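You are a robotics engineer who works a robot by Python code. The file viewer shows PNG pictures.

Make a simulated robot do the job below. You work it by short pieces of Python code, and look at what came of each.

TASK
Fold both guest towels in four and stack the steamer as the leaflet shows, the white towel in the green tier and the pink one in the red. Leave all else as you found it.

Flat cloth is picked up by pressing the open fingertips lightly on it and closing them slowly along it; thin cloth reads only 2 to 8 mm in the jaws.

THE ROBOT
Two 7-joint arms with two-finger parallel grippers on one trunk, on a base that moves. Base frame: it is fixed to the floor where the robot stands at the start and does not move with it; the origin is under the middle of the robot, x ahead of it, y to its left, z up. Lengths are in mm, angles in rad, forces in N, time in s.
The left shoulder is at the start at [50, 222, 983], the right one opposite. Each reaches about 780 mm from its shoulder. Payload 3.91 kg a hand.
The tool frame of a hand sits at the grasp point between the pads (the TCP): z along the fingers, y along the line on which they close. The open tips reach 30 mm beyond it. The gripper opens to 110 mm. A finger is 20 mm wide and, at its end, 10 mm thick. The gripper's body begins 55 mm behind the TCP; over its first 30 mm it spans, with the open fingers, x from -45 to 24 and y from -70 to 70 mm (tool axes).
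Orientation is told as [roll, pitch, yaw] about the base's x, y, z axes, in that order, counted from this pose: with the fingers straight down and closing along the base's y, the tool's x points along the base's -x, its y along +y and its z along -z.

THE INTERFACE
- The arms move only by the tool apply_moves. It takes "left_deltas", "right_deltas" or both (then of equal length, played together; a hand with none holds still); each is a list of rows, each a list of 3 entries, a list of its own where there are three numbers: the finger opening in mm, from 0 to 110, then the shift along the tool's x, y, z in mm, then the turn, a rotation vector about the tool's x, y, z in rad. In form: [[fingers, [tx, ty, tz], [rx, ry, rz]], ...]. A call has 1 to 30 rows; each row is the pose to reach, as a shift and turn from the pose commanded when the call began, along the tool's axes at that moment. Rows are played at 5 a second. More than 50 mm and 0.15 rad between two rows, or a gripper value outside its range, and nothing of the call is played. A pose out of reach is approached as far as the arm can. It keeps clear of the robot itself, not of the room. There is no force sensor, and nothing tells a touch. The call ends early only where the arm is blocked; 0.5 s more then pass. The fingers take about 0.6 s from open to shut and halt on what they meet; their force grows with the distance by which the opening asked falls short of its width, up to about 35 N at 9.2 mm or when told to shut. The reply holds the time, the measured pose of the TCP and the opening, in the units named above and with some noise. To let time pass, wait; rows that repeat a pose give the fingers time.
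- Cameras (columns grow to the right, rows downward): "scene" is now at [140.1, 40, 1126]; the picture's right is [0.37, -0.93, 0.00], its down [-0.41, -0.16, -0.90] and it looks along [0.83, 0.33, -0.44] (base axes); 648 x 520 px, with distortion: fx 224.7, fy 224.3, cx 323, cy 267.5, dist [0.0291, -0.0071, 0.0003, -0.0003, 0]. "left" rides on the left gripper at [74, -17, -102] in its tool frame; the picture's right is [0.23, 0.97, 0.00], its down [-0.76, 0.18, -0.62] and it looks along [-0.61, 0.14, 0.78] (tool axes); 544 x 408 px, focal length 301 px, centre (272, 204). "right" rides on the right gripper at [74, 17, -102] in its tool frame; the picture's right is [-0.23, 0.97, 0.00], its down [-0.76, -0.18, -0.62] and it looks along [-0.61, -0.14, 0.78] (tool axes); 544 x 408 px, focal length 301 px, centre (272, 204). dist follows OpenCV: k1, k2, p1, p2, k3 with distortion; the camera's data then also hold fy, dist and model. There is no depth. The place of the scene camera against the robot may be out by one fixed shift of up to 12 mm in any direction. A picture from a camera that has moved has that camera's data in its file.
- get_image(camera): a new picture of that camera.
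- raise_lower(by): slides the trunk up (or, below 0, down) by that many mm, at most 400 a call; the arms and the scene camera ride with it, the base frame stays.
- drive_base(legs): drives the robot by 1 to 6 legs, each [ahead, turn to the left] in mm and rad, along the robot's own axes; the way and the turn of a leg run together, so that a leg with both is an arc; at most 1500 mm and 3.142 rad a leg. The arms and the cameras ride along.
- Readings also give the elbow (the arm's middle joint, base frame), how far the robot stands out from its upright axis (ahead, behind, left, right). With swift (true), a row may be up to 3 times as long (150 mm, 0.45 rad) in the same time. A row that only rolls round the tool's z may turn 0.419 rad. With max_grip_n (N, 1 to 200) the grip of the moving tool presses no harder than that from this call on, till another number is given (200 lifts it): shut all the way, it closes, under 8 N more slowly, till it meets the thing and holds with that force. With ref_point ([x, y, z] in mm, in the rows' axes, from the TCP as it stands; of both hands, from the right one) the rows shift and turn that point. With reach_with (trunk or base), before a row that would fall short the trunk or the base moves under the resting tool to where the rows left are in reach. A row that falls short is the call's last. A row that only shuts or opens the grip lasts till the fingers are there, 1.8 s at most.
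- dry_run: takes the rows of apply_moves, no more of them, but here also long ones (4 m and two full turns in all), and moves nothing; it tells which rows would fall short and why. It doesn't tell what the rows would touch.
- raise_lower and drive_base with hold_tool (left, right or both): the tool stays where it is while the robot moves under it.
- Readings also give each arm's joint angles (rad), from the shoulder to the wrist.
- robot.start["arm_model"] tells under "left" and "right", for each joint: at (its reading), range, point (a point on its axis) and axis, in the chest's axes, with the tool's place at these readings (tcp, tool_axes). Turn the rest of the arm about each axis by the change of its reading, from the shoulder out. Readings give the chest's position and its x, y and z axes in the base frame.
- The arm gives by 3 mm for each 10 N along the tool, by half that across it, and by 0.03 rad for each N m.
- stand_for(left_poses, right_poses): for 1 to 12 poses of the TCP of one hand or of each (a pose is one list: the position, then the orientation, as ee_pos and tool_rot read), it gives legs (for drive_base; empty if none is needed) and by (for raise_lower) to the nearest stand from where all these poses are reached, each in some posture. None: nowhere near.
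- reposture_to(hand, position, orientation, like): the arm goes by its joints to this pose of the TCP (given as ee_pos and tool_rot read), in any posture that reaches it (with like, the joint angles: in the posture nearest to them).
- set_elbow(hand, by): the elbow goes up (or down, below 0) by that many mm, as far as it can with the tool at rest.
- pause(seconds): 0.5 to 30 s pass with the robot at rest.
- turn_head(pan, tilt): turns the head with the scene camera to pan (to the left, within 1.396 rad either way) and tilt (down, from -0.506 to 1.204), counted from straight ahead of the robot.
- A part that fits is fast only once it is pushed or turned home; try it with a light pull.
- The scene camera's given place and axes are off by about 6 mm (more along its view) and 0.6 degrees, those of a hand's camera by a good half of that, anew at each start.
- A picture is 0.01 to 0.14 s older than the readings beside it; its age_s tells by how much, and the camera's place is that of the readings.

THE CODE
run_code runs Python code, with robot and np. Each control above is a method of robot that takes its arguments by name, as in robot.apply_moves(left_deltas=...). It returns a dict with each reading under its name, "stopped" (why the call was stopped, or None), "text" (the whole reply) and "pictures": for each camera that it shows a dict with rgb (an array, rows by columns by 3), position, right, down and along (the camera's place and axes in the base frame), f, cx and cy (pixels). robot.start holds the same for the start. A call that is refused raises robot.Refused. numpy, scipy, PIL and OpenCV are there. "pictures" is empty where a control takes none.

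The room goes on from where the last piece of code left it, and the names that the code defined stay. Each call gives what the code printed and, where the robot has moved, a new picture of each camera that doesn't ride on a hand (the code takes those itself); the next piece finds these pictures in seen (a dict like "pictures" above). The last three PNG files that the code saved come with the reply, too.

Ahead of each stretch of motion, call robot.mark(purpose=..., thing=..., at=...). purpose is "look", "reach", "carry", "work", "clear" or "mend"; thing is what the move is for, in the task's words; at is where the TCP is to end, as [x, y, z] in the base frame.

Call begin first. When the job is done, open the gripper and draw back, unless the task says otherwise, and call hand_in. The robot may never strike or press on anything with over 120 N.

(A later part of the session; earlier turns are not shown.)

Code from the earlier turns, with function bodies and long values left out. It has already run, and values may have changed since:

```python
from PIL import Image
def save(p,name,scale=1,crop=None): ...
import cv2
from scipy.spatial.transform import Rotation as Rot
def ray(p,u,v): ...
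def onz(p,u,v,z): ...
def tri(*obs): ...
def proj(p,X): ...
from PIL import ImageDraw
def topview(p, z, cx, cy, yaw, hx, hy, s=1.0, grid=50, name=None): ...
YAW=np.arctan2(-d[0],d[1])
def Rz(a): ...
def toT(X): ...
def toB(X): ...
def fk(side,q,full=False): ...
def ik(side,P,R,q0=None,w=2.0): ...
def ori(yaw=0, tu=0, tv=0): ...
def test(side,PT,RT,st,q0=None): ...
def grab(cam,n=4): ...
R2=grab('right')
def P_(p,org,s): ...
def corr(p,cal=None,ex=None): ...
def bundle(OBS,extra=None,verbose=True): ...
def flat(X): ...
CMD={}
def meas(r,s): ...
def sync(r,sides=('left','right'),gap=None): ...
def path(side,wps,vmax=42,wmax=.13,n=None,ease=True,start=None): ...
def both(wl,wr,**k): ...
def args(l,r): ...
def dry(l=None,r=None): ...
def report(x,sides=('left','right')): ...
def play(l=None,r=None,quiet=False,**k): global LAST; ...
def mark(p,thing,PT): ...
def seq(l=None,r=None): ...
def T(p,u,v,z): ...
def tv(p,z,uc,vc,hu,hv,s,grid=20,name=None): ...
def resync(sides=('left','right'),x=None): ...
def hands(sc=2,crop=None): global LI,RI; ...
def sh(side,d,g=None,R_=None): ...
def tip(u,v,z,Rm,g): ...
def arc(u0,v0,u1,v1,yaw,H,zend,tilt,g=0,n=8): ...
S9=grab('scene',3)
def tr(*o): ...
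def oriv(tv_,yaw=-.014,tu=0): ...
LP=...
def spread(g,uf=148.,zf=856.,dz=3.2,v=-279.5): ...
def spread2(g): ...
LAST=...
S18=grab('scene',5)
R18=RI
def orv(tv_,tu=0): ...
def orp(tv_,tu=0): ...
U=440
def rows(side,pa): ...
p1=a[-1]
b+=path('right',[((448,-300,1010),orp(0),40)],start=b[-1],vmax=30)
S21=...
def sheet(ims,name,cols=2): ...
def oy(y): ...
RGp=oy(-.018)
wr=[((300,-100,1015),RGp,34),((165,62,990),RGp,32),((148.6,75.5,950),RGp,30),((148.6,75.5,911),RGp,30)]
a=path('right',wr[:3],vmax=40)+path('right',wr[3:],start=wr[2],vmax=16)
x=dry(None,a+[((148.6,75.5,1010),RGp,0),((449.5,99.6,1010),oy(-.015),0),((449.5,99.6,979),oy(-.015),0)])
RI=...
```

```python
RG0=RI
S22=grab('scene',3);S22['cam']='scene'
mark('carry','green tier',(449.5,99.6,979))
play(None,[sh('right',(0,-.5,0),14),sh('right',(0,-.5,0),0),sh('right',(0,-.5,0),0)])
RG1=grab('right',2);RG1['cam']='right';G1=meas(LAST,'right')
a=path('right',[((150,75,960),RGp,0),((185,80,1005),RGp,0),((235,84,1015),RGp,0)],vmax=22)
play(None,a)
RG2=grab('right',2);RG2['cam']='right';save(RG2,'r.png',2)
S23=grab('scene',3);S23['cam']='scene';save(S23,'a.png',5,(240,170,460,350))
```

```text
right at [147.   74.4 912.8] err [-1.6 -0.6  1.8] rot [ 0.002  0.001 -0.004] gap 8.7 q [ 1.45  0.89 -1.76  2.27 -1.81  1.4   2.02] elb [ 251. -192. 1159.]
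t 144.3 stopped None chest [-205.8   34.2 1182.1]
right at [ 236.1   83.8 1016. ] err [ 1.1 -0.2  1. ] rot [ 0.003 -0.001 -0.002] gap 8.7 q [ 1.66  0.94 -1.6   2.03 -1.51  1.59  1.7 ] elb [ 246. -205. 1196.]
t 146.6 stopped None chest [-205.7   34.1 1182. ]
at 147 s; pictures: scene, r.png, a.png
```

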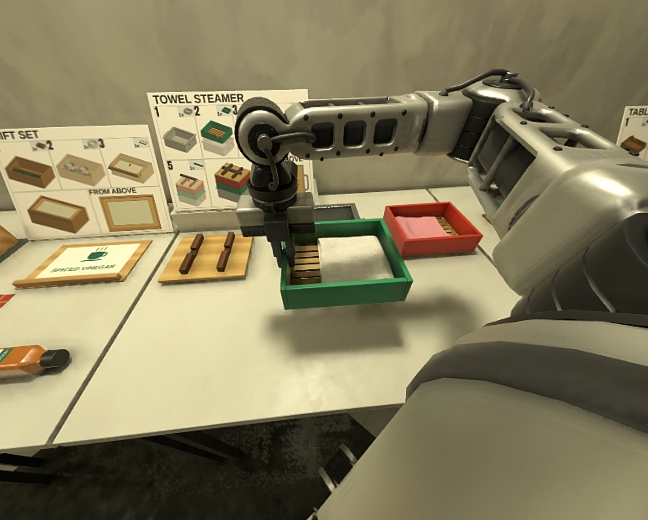

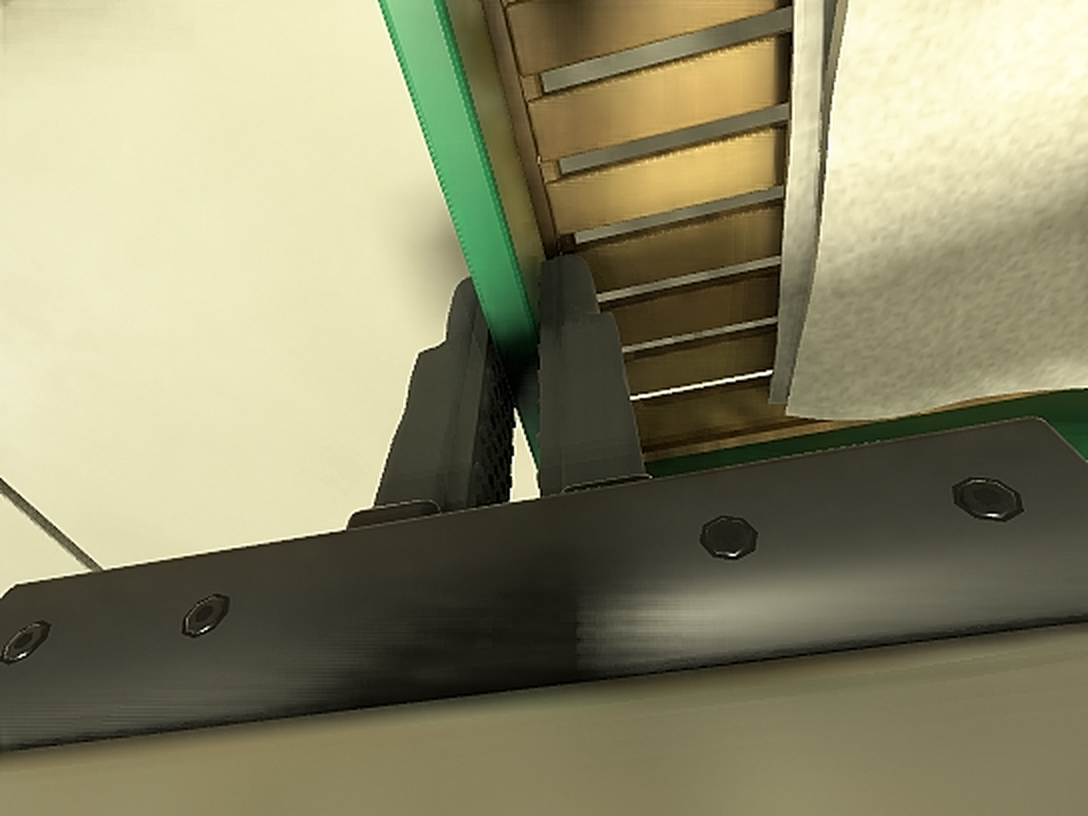

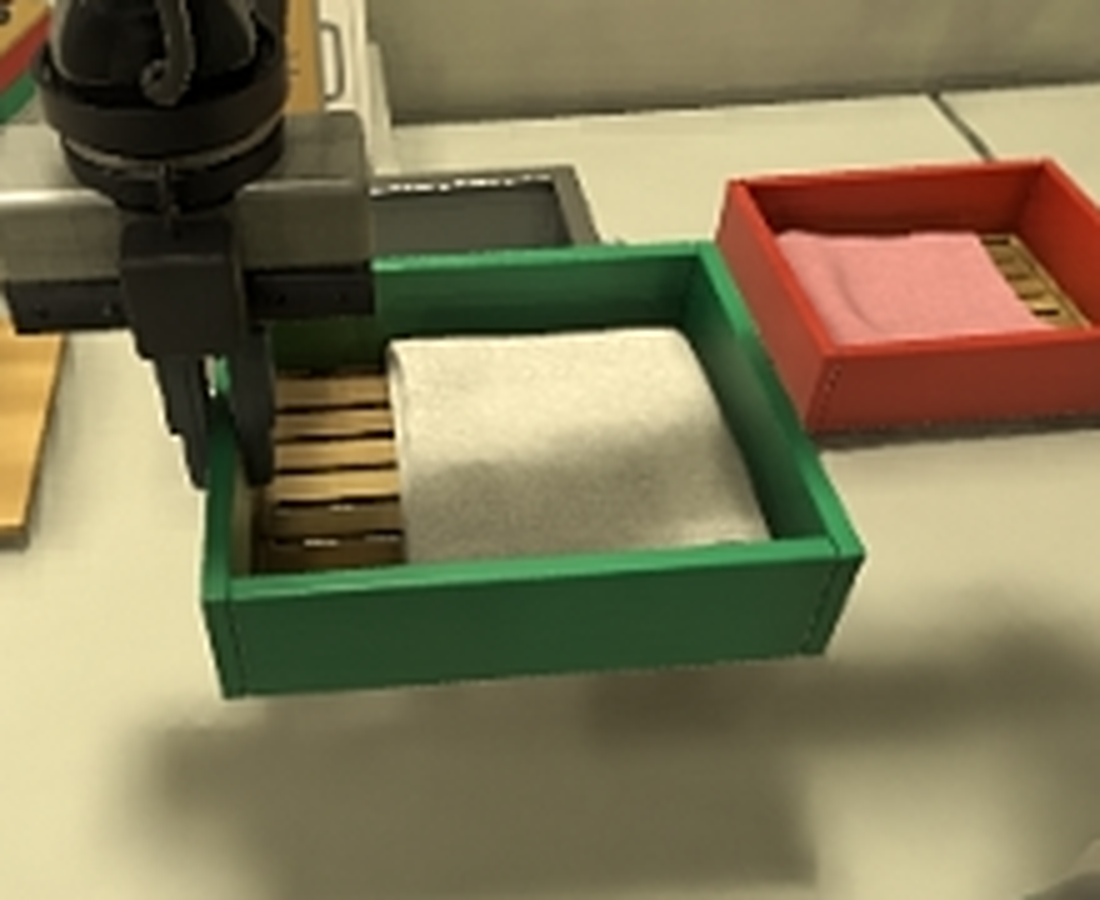

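```python
def tierpts(c,yaw,ztop,rx=0,ry=0):
    hu,hv,H=89.6,104.2,53.7
    loc=dict(NLt=(-hu,hv,0),NRt=(-hu,-hv,0),FRt=(hu,-hv,0),FLt=(hu,hv,0),NLb=(-hu,hv,-H),NRb=(-hu,-hv,-H),FRb=(hu,-hv,-H),FLb=(hu,hv,-H))
    Rm=Rot.from_euler('xyz',[rx,ry,yaw]).as_matrix()
    return {k:Rm@np.array(v)+[c[0],c[1],ztop] for k,v in loc.items()}
def overlay(p,pts,name,crop,sc,edges=None):
    im=Image.fromarray(np.asarray(p['rgb']).astype(np.uint8)).crop(crop);im=im.resize((im.width*sc,im.height*sc),Image.LANCZOS);d=ImageDraw.Draw(im)
    for k,X in pts.items():
        q=(proj(corr(p),toB(X))[0]-crop[:2])*sc
        d.ellipse([q[0]-2,q[1]-2,q[0]+2,q[1]+2],fill=(255,0,255))
    im.save(name)
overlay(S22,tierpts((146.9,-24.7),-.018,915.6),'b.png',(270,260,440,400),6)
overlay(S23,tierpts((146.9+86.4,-24.7+9),-.018,915.6+104),'a.png',(260,200,430,330),6)
g=lambda p:cv2.cvtColor(p['rgb'].astype(np.uint8),cv2.COLOR_RGB2GRAY)
pts=np.float32([[273,45],[283,85],[290,121],[394,207],[390,60],[500,205]]).reshape(-1,1,2)
q,st,_=cv2.calcOpticalFlowPyrLK(g(RG2),g(RG1),pts,None,winSize=(21,21));print((q-pts).reshape(-1,2))
```

```text
[[  0.684  -0.042]
 [  0.588  -0.104]
 [  0.762  -0.075]
 [ -4.603   0.394]
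 [  0.558   0.77 ]
 [-77.624  13.895]]
at 147 s; pictures: b.png, a.png
```

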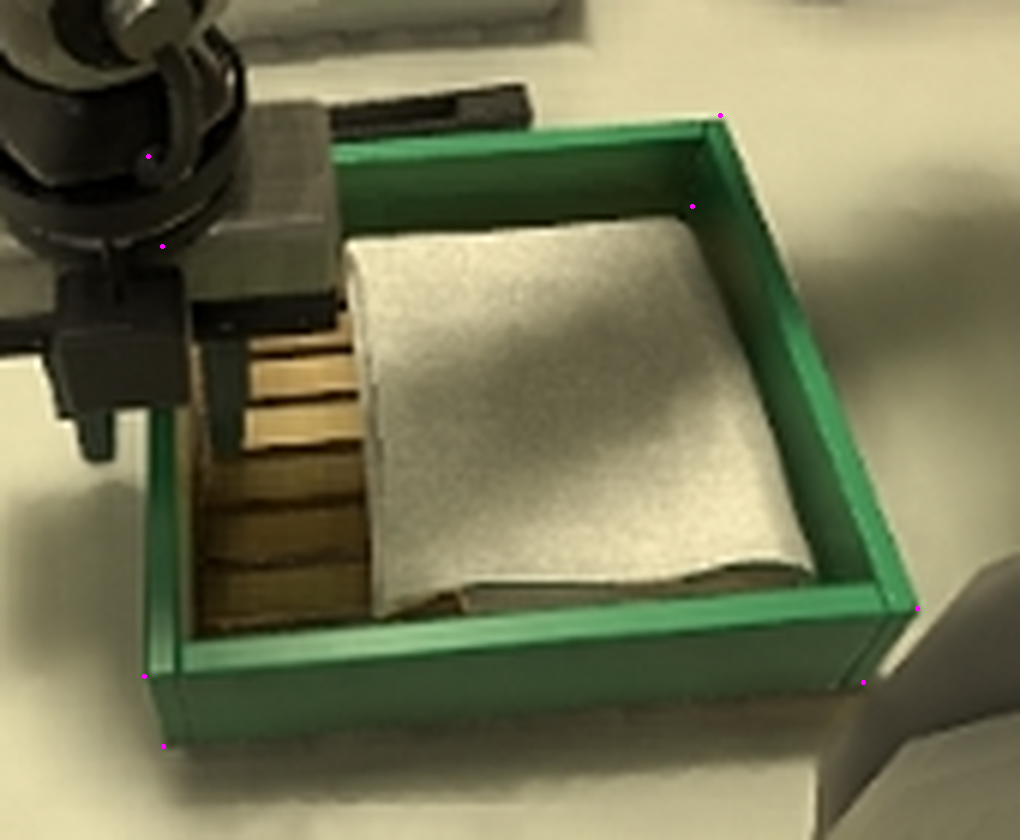

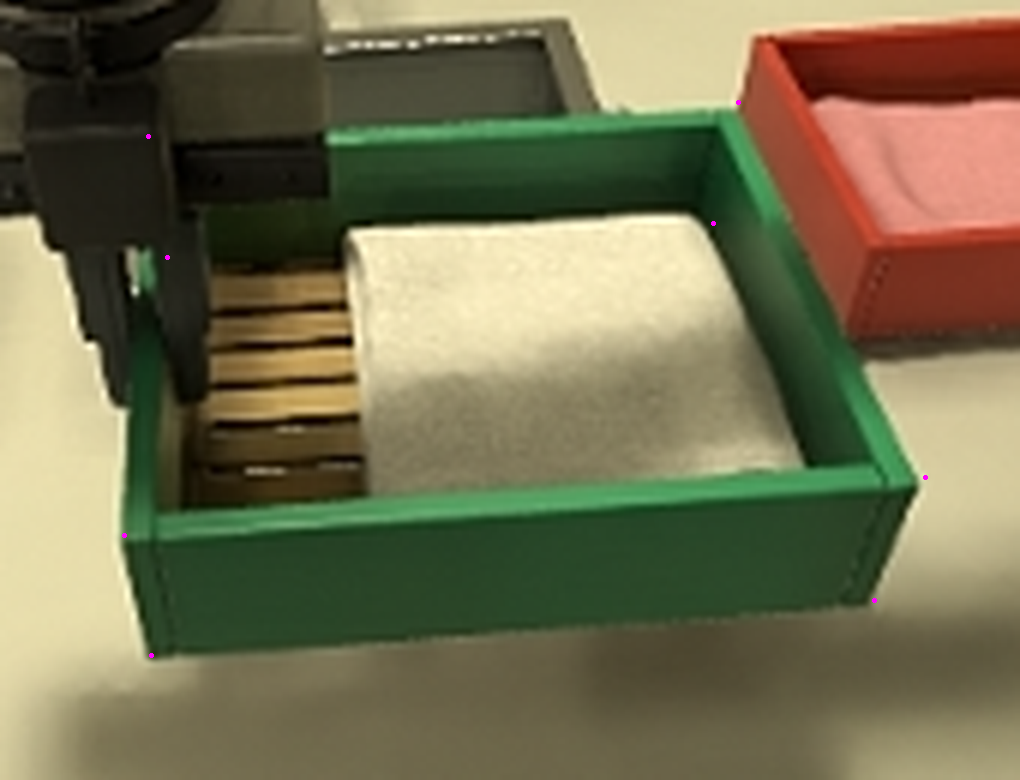

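```python
def lev(y,t=-.012): return Rot.from_euler('x',t).as_matrix()@oy(y)
a=path('right',[((400,96,1015),lev(-.015),0),((449.3,99.7,993),lev(-.015),0)],vmax=28)
play(None,a)
RG3=grab('right',2);RG3['cam']='right';save(RG3,'r.png',2)
S24=grab('scene',4);S24['cam']='scene'
pp=tierpts((448,-.3),-.015,915.6+82)
Rp=Rz(-.015)
for k,(du,dv) in dict(a=(-96.5,111),b=(-96.5,-111),c=(96.5,-111),d=(96.5,111)).items(): pp[k]=Rp@[du,dv,0]+[448,-.3,929.7]
overlay(S24,pp,'a.png',(255,160,395,280),8)
tv(RG3,929.7,410,90,80,100,5,grid=10,name='l.png')
```

```text
right at [450.2  98.7 993.9] err [ 0.9 -1.   0.9] rot [0.001 0.001 0.003] gap 8.7 q [ 1.58  0.64 -1.62  0.96 -1.54  1.56  0.93] elb [ 260. -113. 1188.]
t 148.9 stopped None chest [-205.3   35.6 1187.1]
at 149 s; pictures: scene, r.png, a.png, l.png
```

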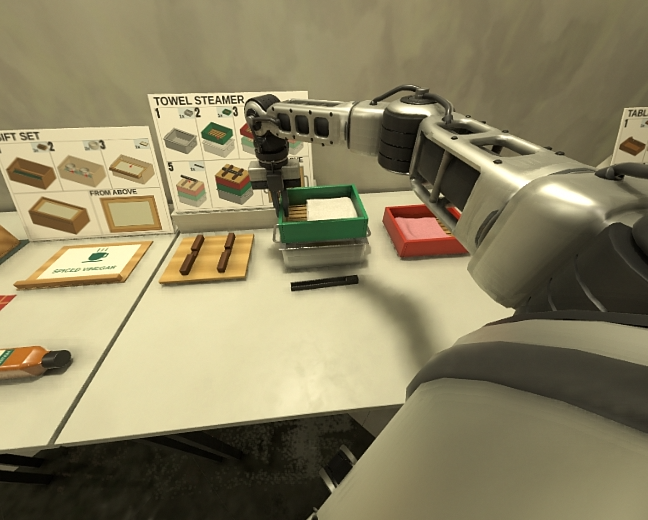

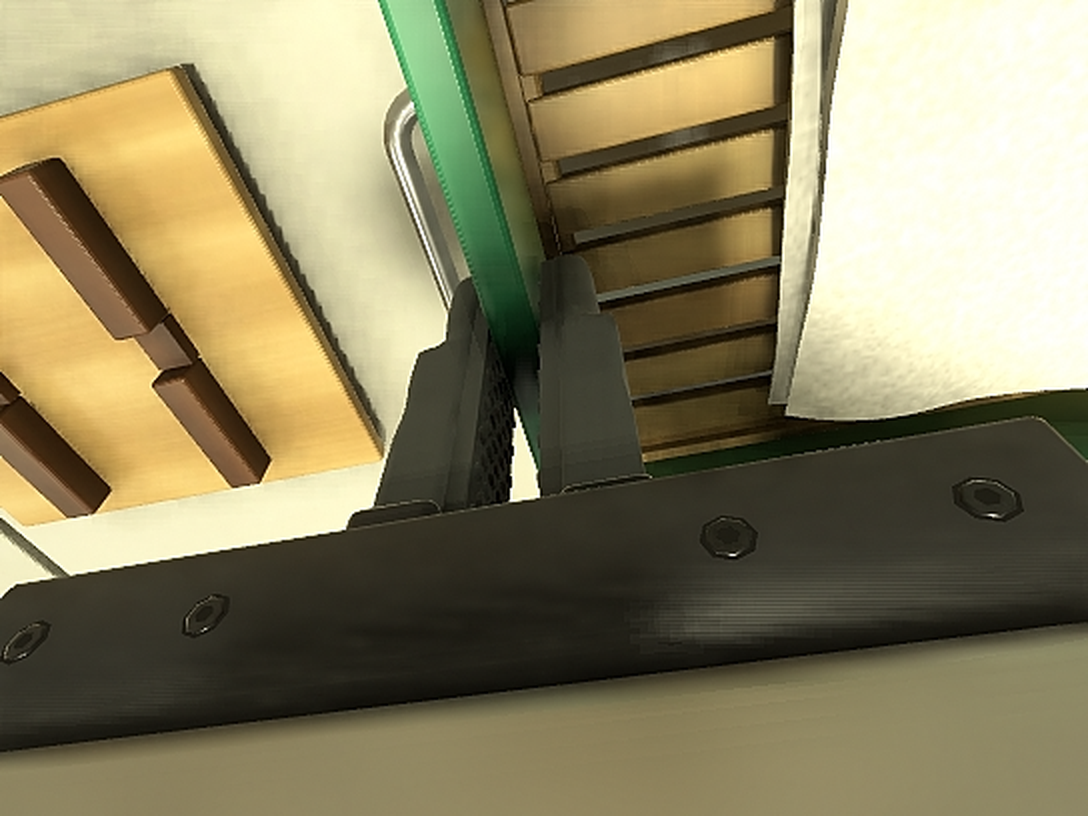

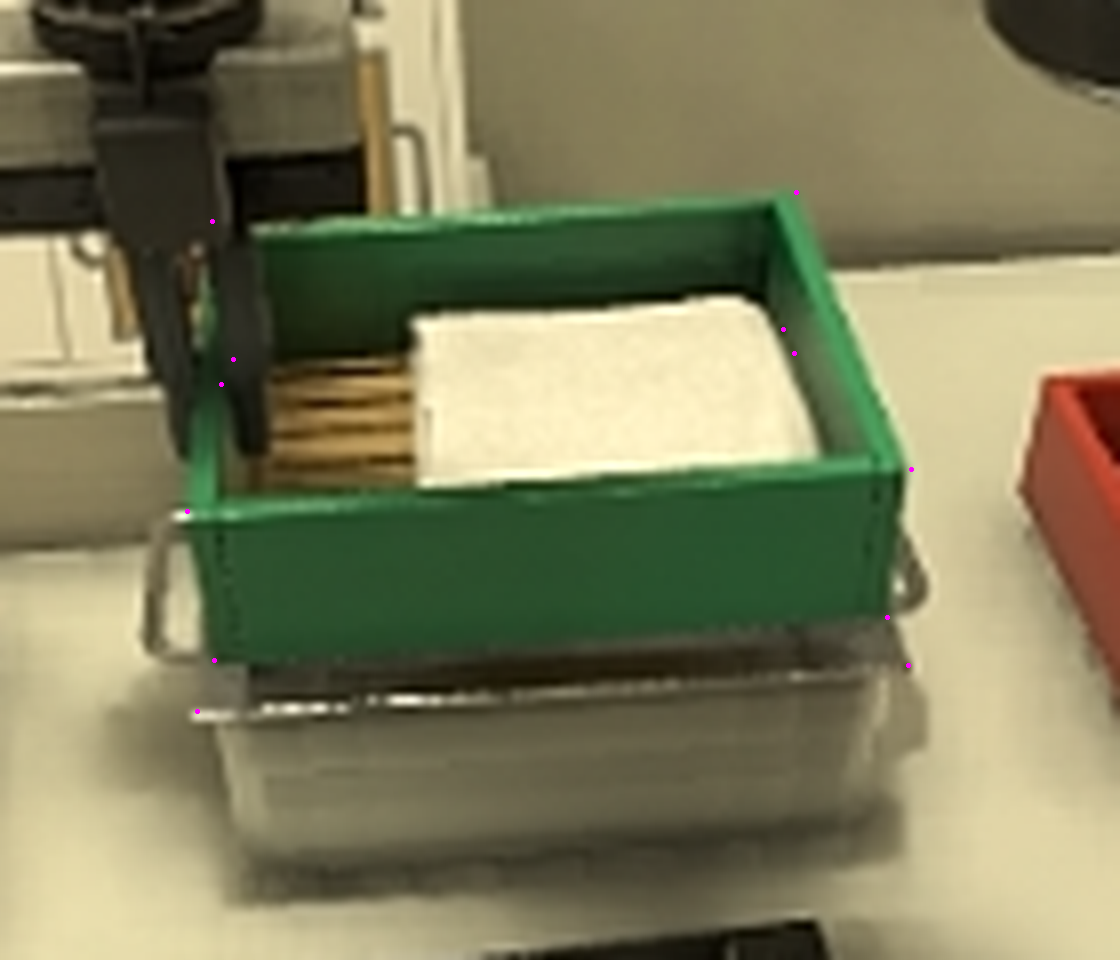

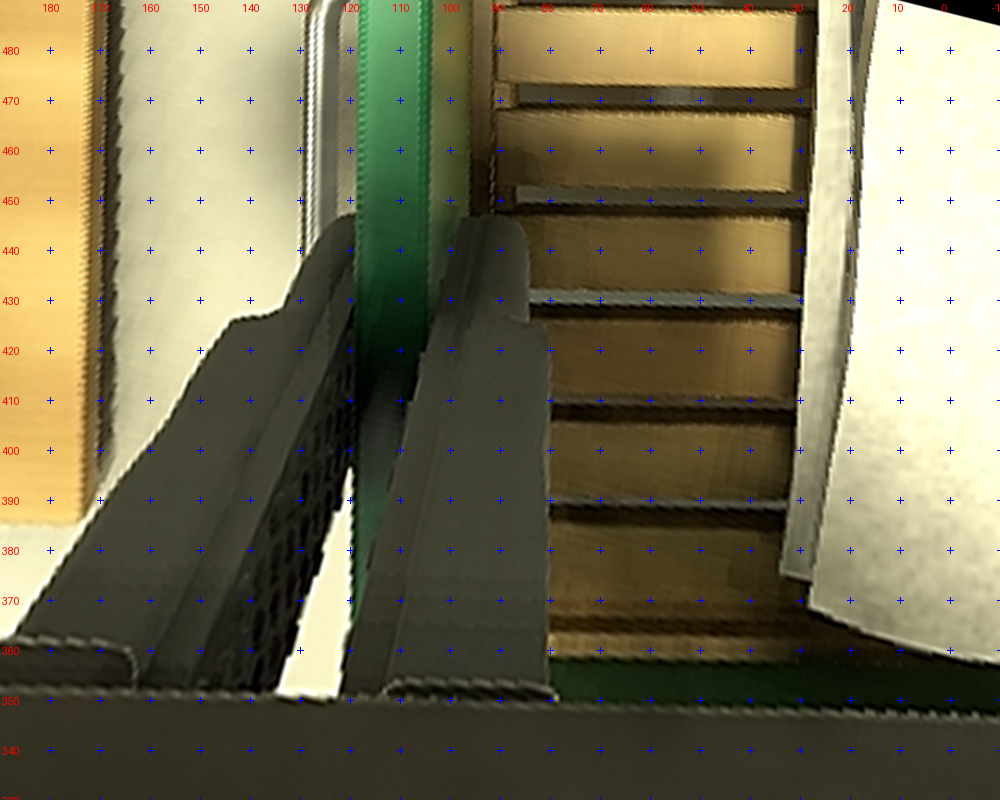

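```python
a=path('right',[((449.3,99.7,978.5),lev(-.015,-.008),0)],vmax=4,ease=False)
play(None,a)
RG4=grab('right',2);RG4['cam']='right';save(RG4,'r.png',2)
S25=grab('scene',4);S25['cam']='scene'
pp=tierpts((448,-.3),-.015,983.6)
for k,(du,dv) in dict(a=(-96.5,111),b=(-96.5,-111)).items(): pp[k]=Rp@[du,dv,0]+[448,-.3,929.7]
overlay(S25,pp,'a.png',(255,160,395,280),8)
```

```text
right at [449.  100.1 983.1] err [-0.3  0.4  4.6] rot [-0.001  0.003 -0.001] gap 8.7 q [ 1.57  0.64 -1.62  0.96 -1.55  1.54  0.93] elb [ 259. -114. 1185.]
t 150.1 stopped None chest [-206.7   34.5 1186.2]
at 150 s; pictures: scene, r.png, a.png
```

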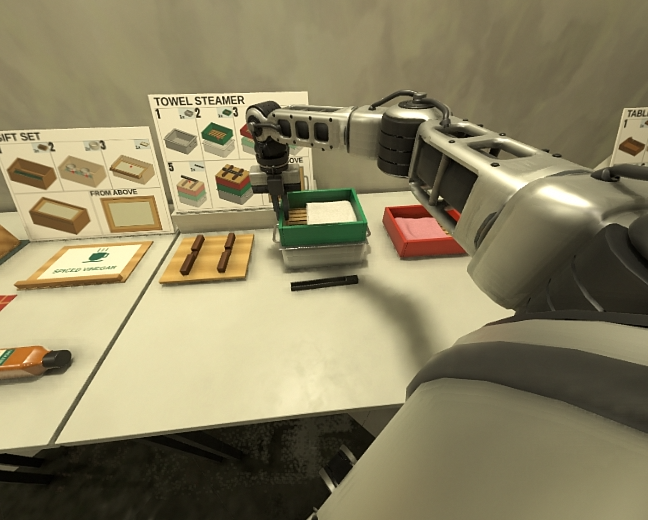

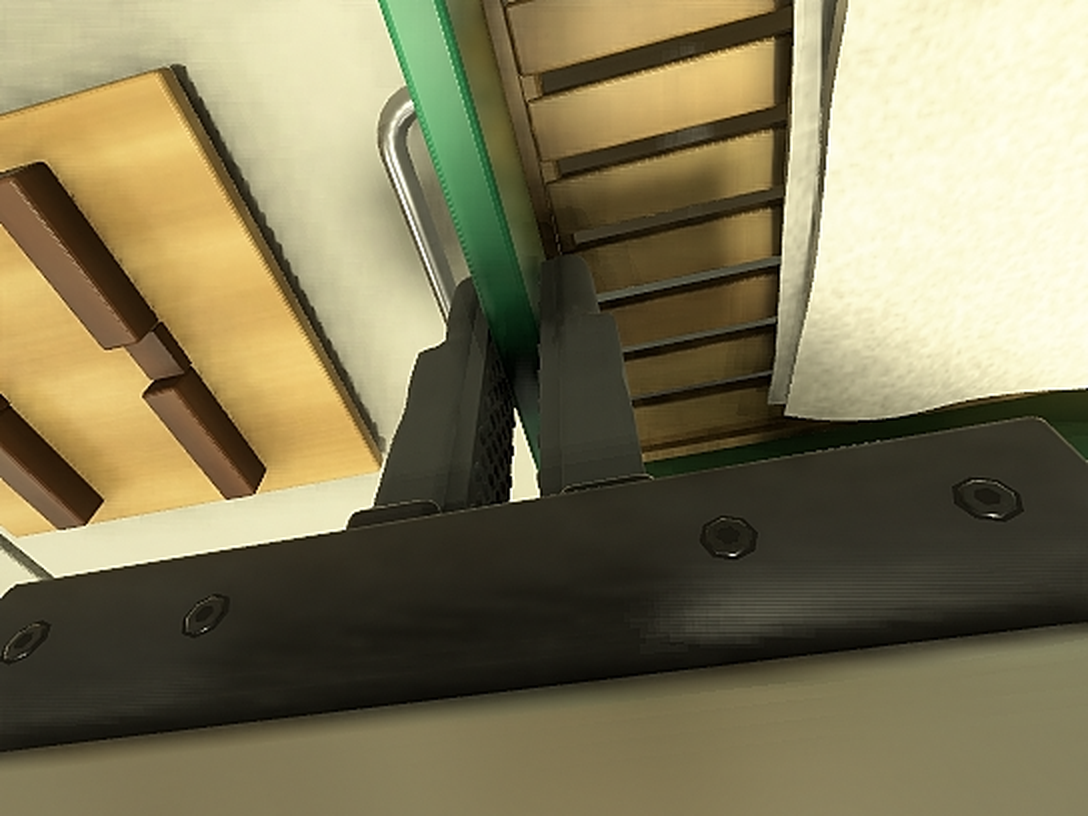

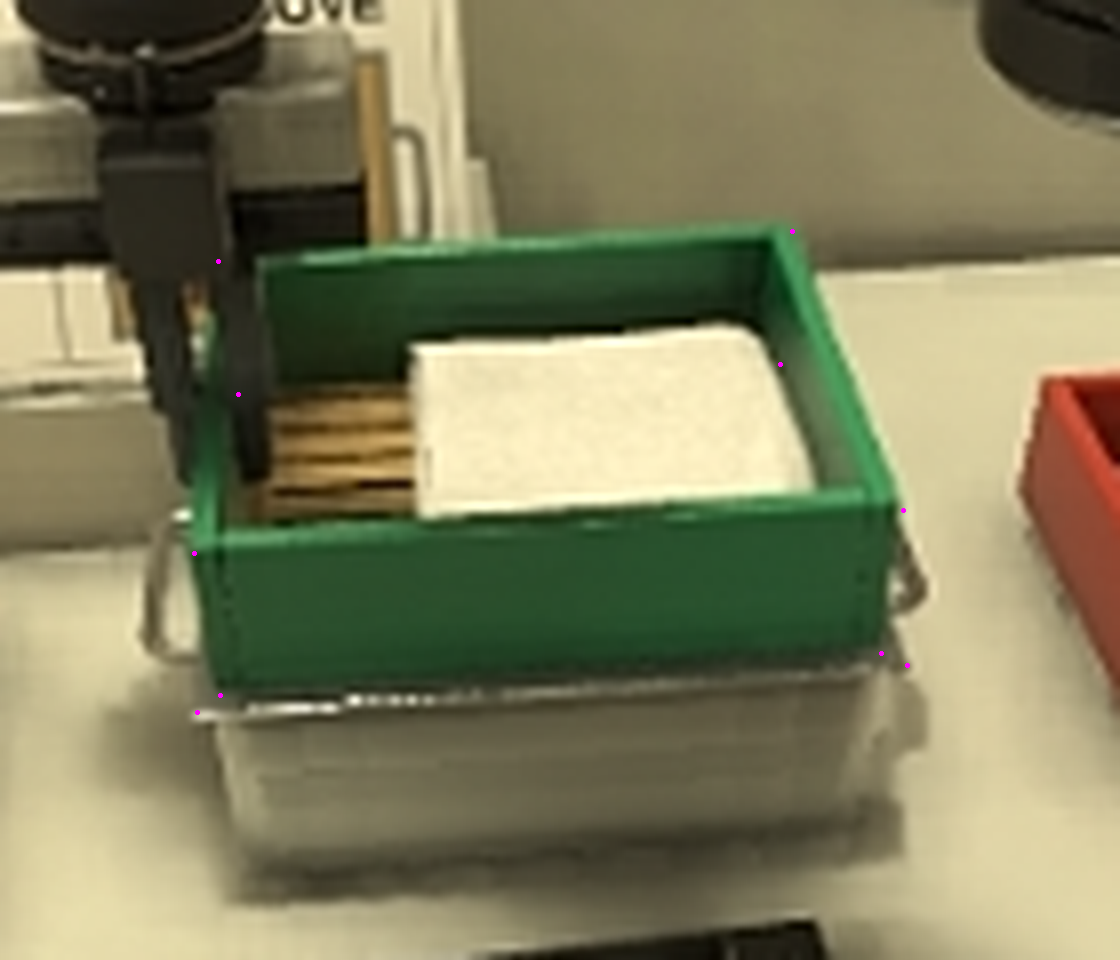

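```python
play(None,[sh('right',(0,0,3),0),sh('right',(0,0,3),14),sh('right',(0,0,3.5),28)])
RG5=grab('right',2);RG5['cam']='right';save(RG5,'r.png',2)
S26=grab('scene',5);S26['cam']='scene'
overlay(S26,pp,'a.png',(255,160,395,280),8)
save(LP,'l.png',4,(280,150,544,330))
```

```text
right at [450.9 100.1 982.3] err [1.6 0.4 0.3] rot [ 0.003  0.003 -0.004] gap 27.9 q [ 1.57  0.64 -1.62  0.96 -1.55  1.53  0.93] elb [ 261. -112. 1184.]
t 151.2 stopped None chest [-205.7   32.7 1187.1]
at 151 s; pictures: scene, r.png, a.png, l.png
```

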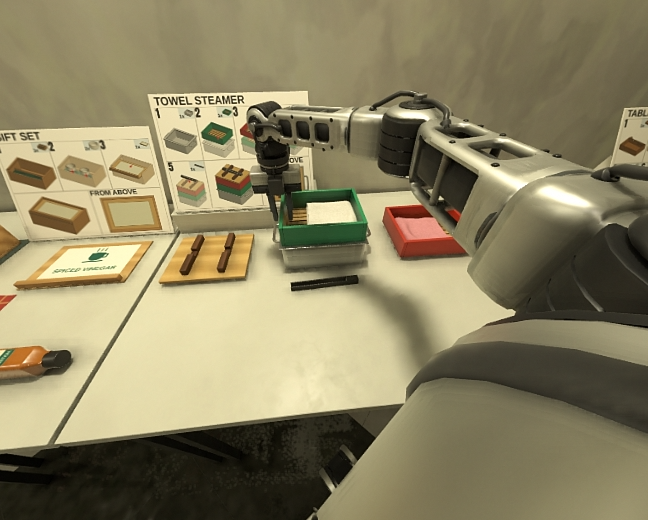

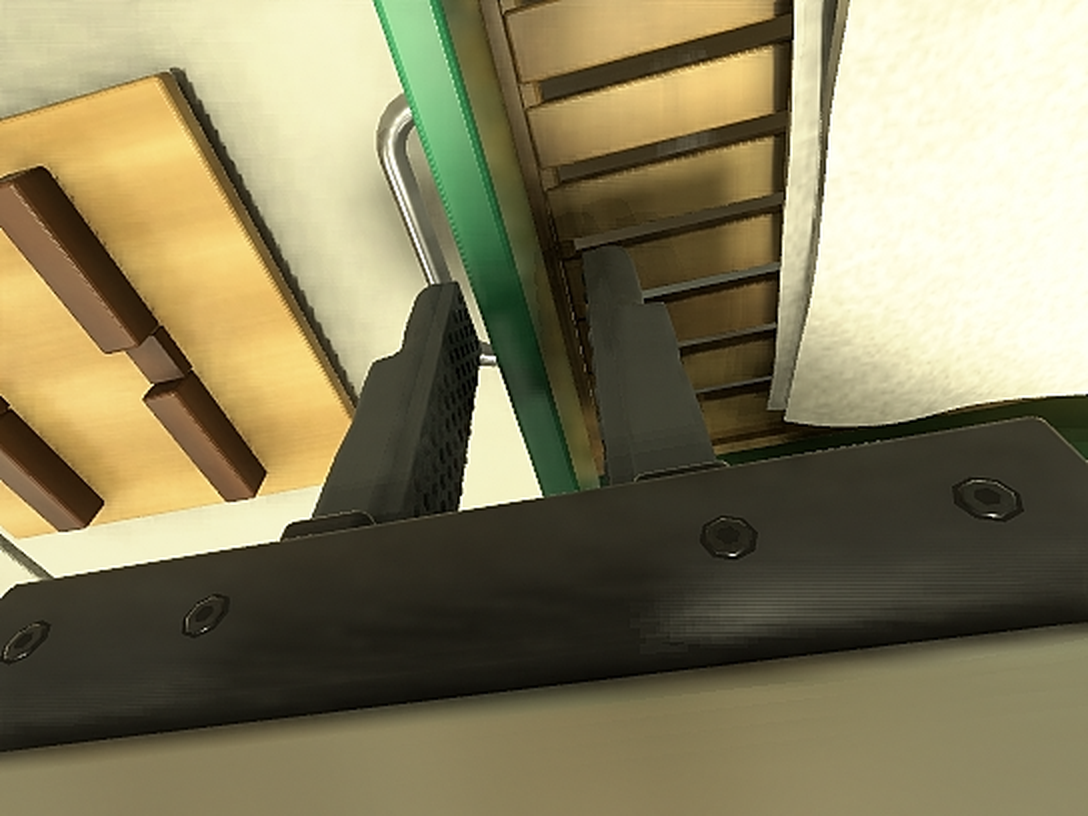

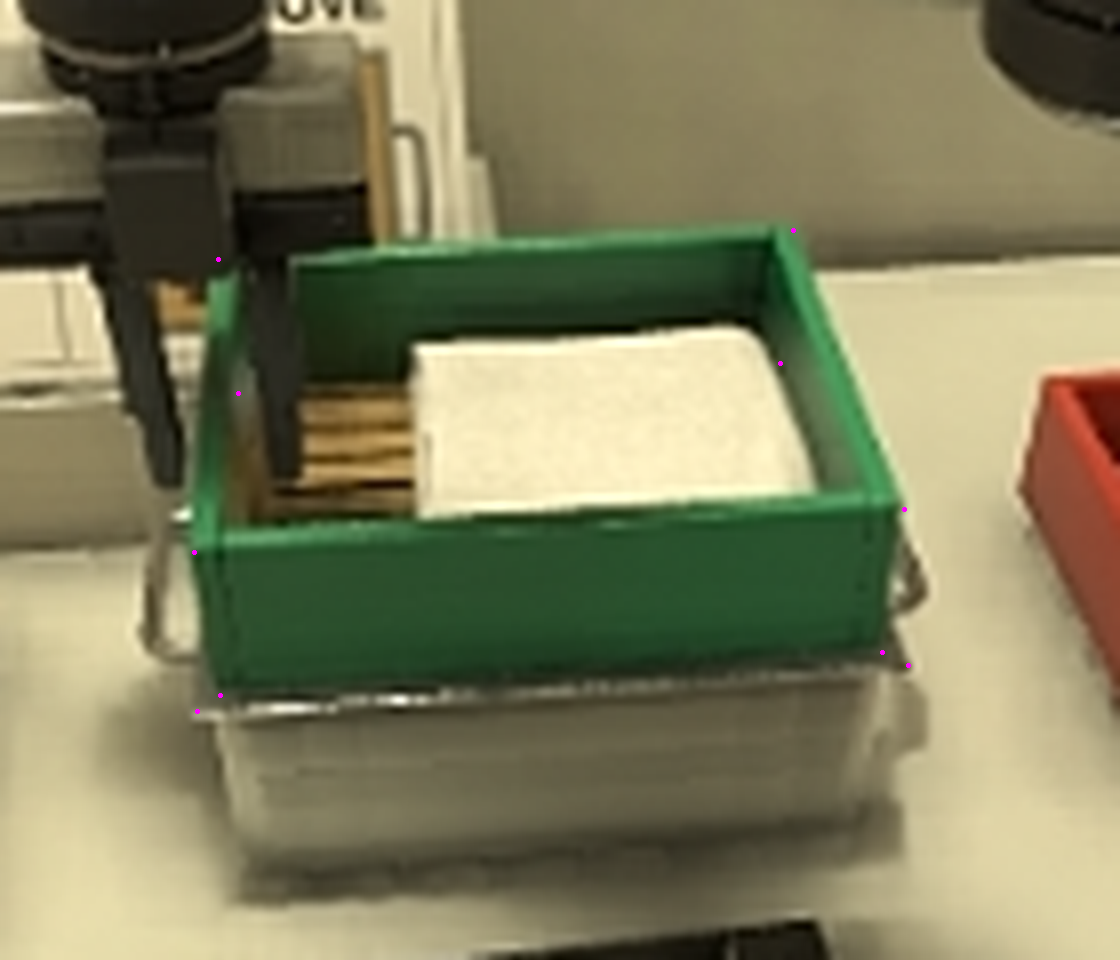

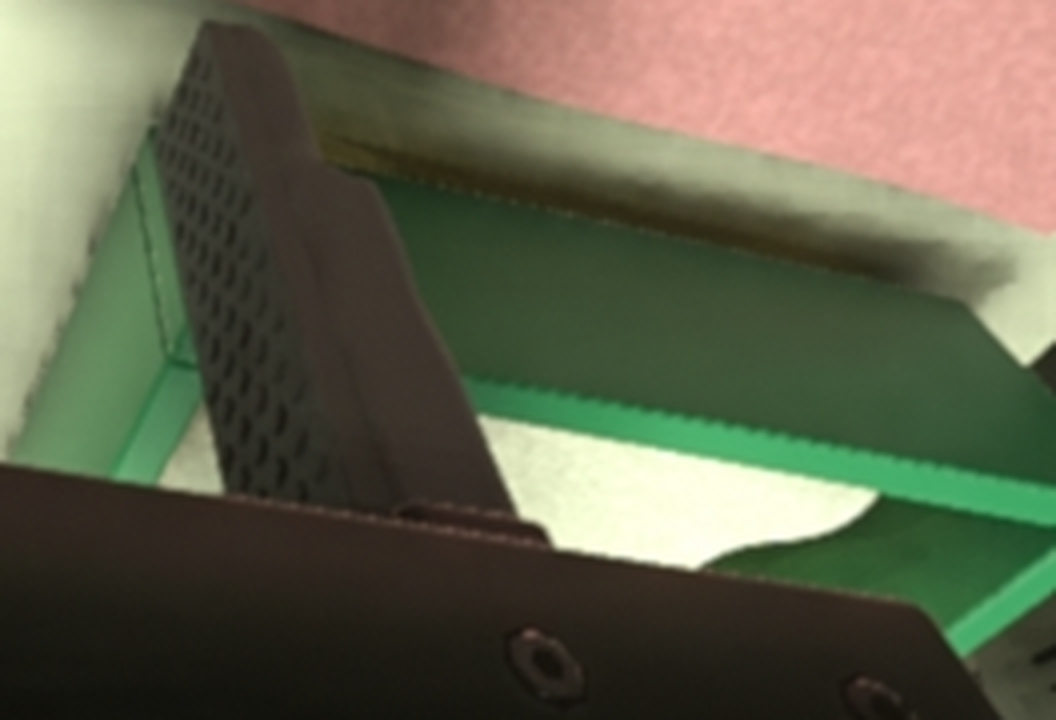

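```python
def onv(p,u,v,vv):
    o,d=ray(corr(p),u,v);o=toT(o);d=d@Rz(YAW);return o+d*(vv-o[1])/d[1]
lq=P_(LP,(280,150),4)
for t_,b_ in [((500,381),(420,184)),((900,456),(800,263))]:
    X=T(*lq(*t_),915.6);print(X,onv(*lq(*b_),X[1]))
RRp=oy(-.006)
P0=CMD['right'][0]
wr=[(P0+[0,0,48],oy(-.015),30),((452,20,1048),RRp,30),((451,-170,1040),RRp,28),((449,-215.5,985),RRp,26)]
a=path('right',wr,vmax=38)
x=dry(None,a+[((449,-215.5,915),RRp,26),((449,-215.5,1075),RRp,0),((449.3,99.7,1075),RRp,0)])
if x['text'].startswith('every'):
    mark('reach','red tier',(449,-215.5,915))
    play(None,a)
    RR0=grab('right',3);RR0['cam']='right';save(RR0,'r.png',2)
    S27=grab('scene',4);S27['cam']='scene';overlay(S27,pp,'a.png',(255,160,395,280),8)
```

```text
[ 183.421 -133.454  915.6  ] [ 180.65  -133.454  862.972]
[ 110.382 -132.843  915.6  ] [  97.049 -132.843  862.699]
every row is in reach
right at [ 450.6 -216.5  985.5] err [ 1.6 -1.   0.5] rot [-0.001  0.     0.002] gap 27.2 q [ 1.56  1.4  -1.59  1.25 -1.57  1.54  0.45] elb [ 182. -324. 1184.]
t 154.0 stopped None chest [-205.6   32.7 1187.1]
at 154 s; pictures: scene, r.png, a.png
```

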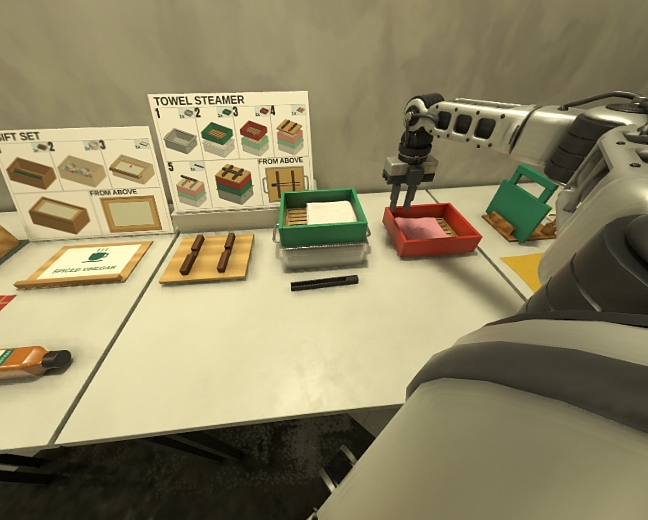

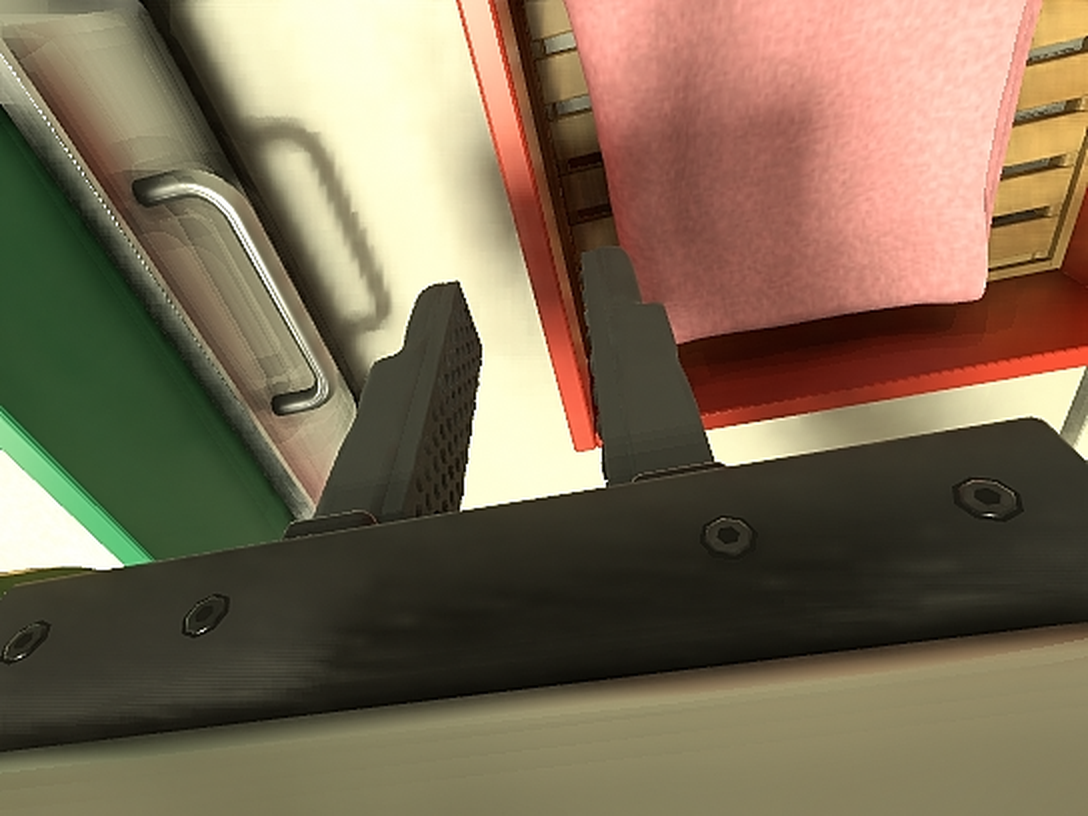

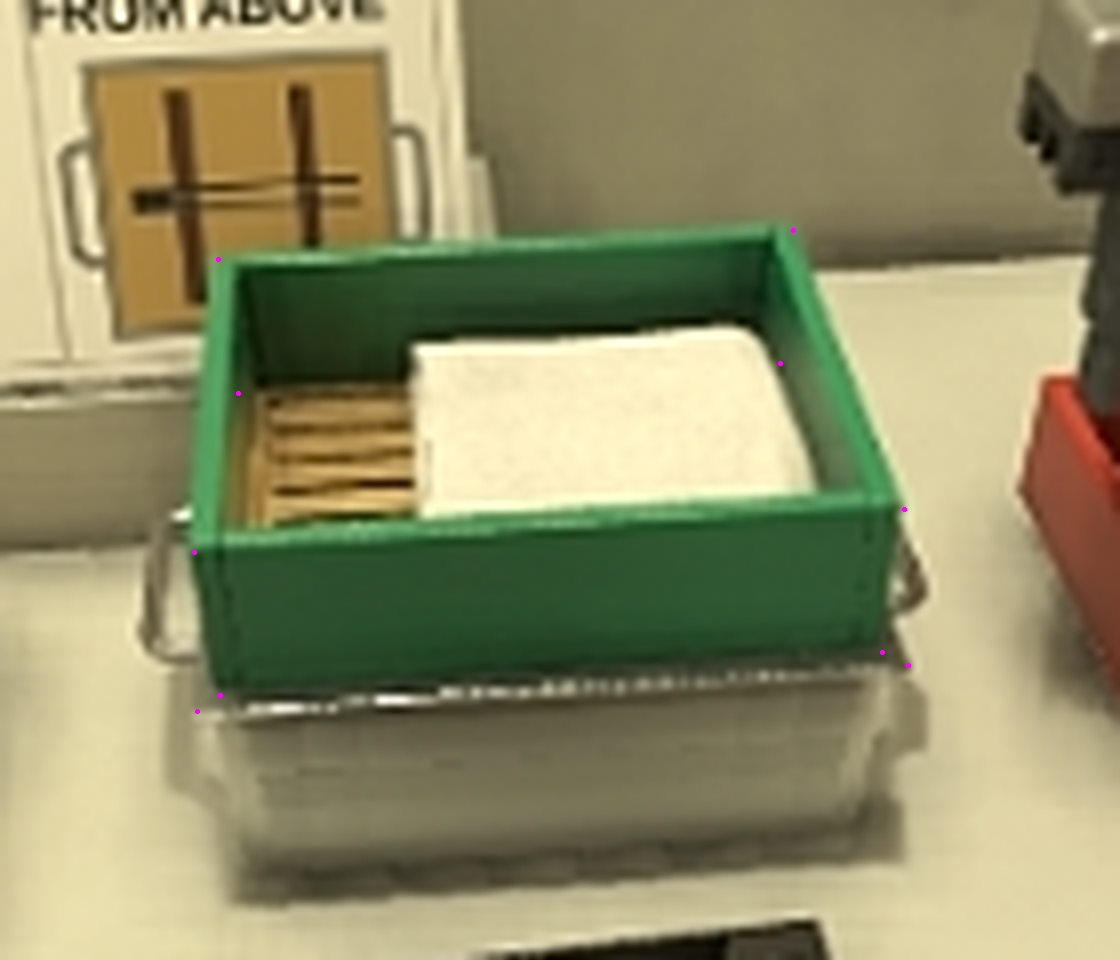

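```python
save(RR0,'a.png',6,(0,0,180,290))
tv(RR0,929.7,440,-110,110,70,5,grid=10,name='b.png')
```

```text
at 154 s; pictures: a.png, b.png
```

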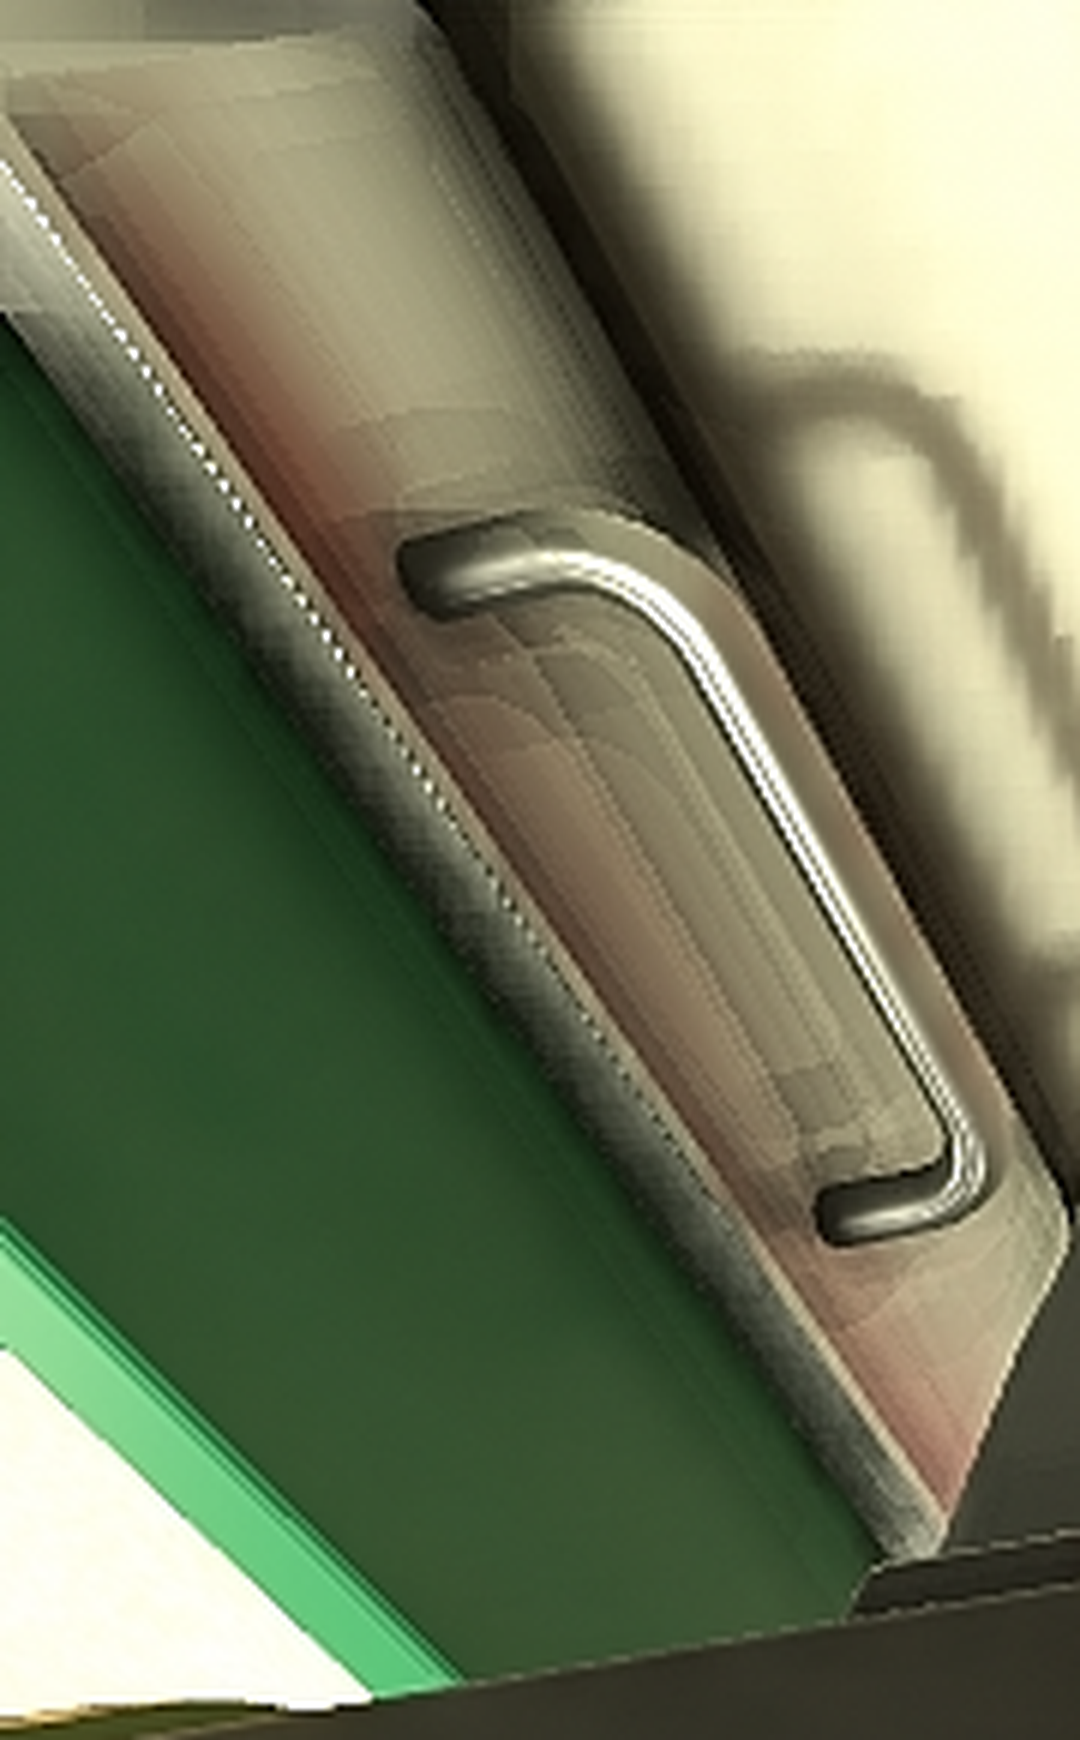

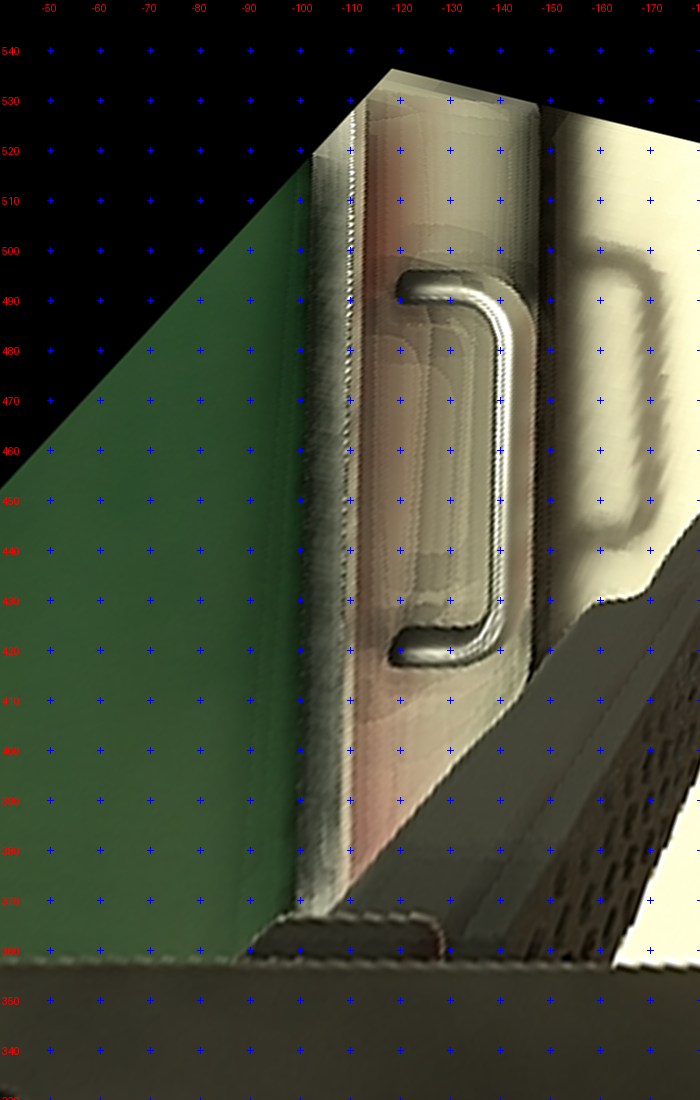

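```python
print(T(RR0,577/2,450/2,915.6),T(RR0,459/2,3/2,915.6),T(RR0,490/2,3/2,915.6))
a=path('right',[((448.5,-215.2,913),RRp,21)],vmax=20)
play(None,a)
RR1=grab('right',2);RR1['cam']='right';save(RR1,'l.png',2)
mark('carry','red tier',(449.3,99.7,1038))
play(None,[sh('right',(0,0,0),11),sh('right',(0,0,0),0),sh('right',(0,0,0),0)])
RR2=grab('right',3);RR2['cam']='right';save(RR2,'r.png',2);save(RG1,'a.png',2)
```

```text
[ 363.993 -211.126  915.6  ] [ 511.429 -212.999  915.6  ] [ 509.692 -220.146  915.6  ]
right at [ 448.7 -215.7  913.2] err [ 0.2 -0.5  0.2] rot [ 0.003 -0.    -0.001] gap 21.3 q [ 1.42  1.36 -1.69  1.21 -1.5   1.31  0.44] elb [ 189. -316. 1175.]
t 155.6 stopped None chest [-205.9   33.8 1188.4]
right at [ 448.6 -215.7  913.4] err [ 0.1 -0.5  0.4] rot [ 0.002 -0.    -0.003] gap 8.6 q [ 1.42  1.36 -1.69  1.21 -1.5   1.31  0.44] elb [ 189. -316. 1175.]
t 156.8 stopped None chest [-206.    33.8 1188.4]
at 157 s; pictures: scene, l.png, r.png, a.png
```

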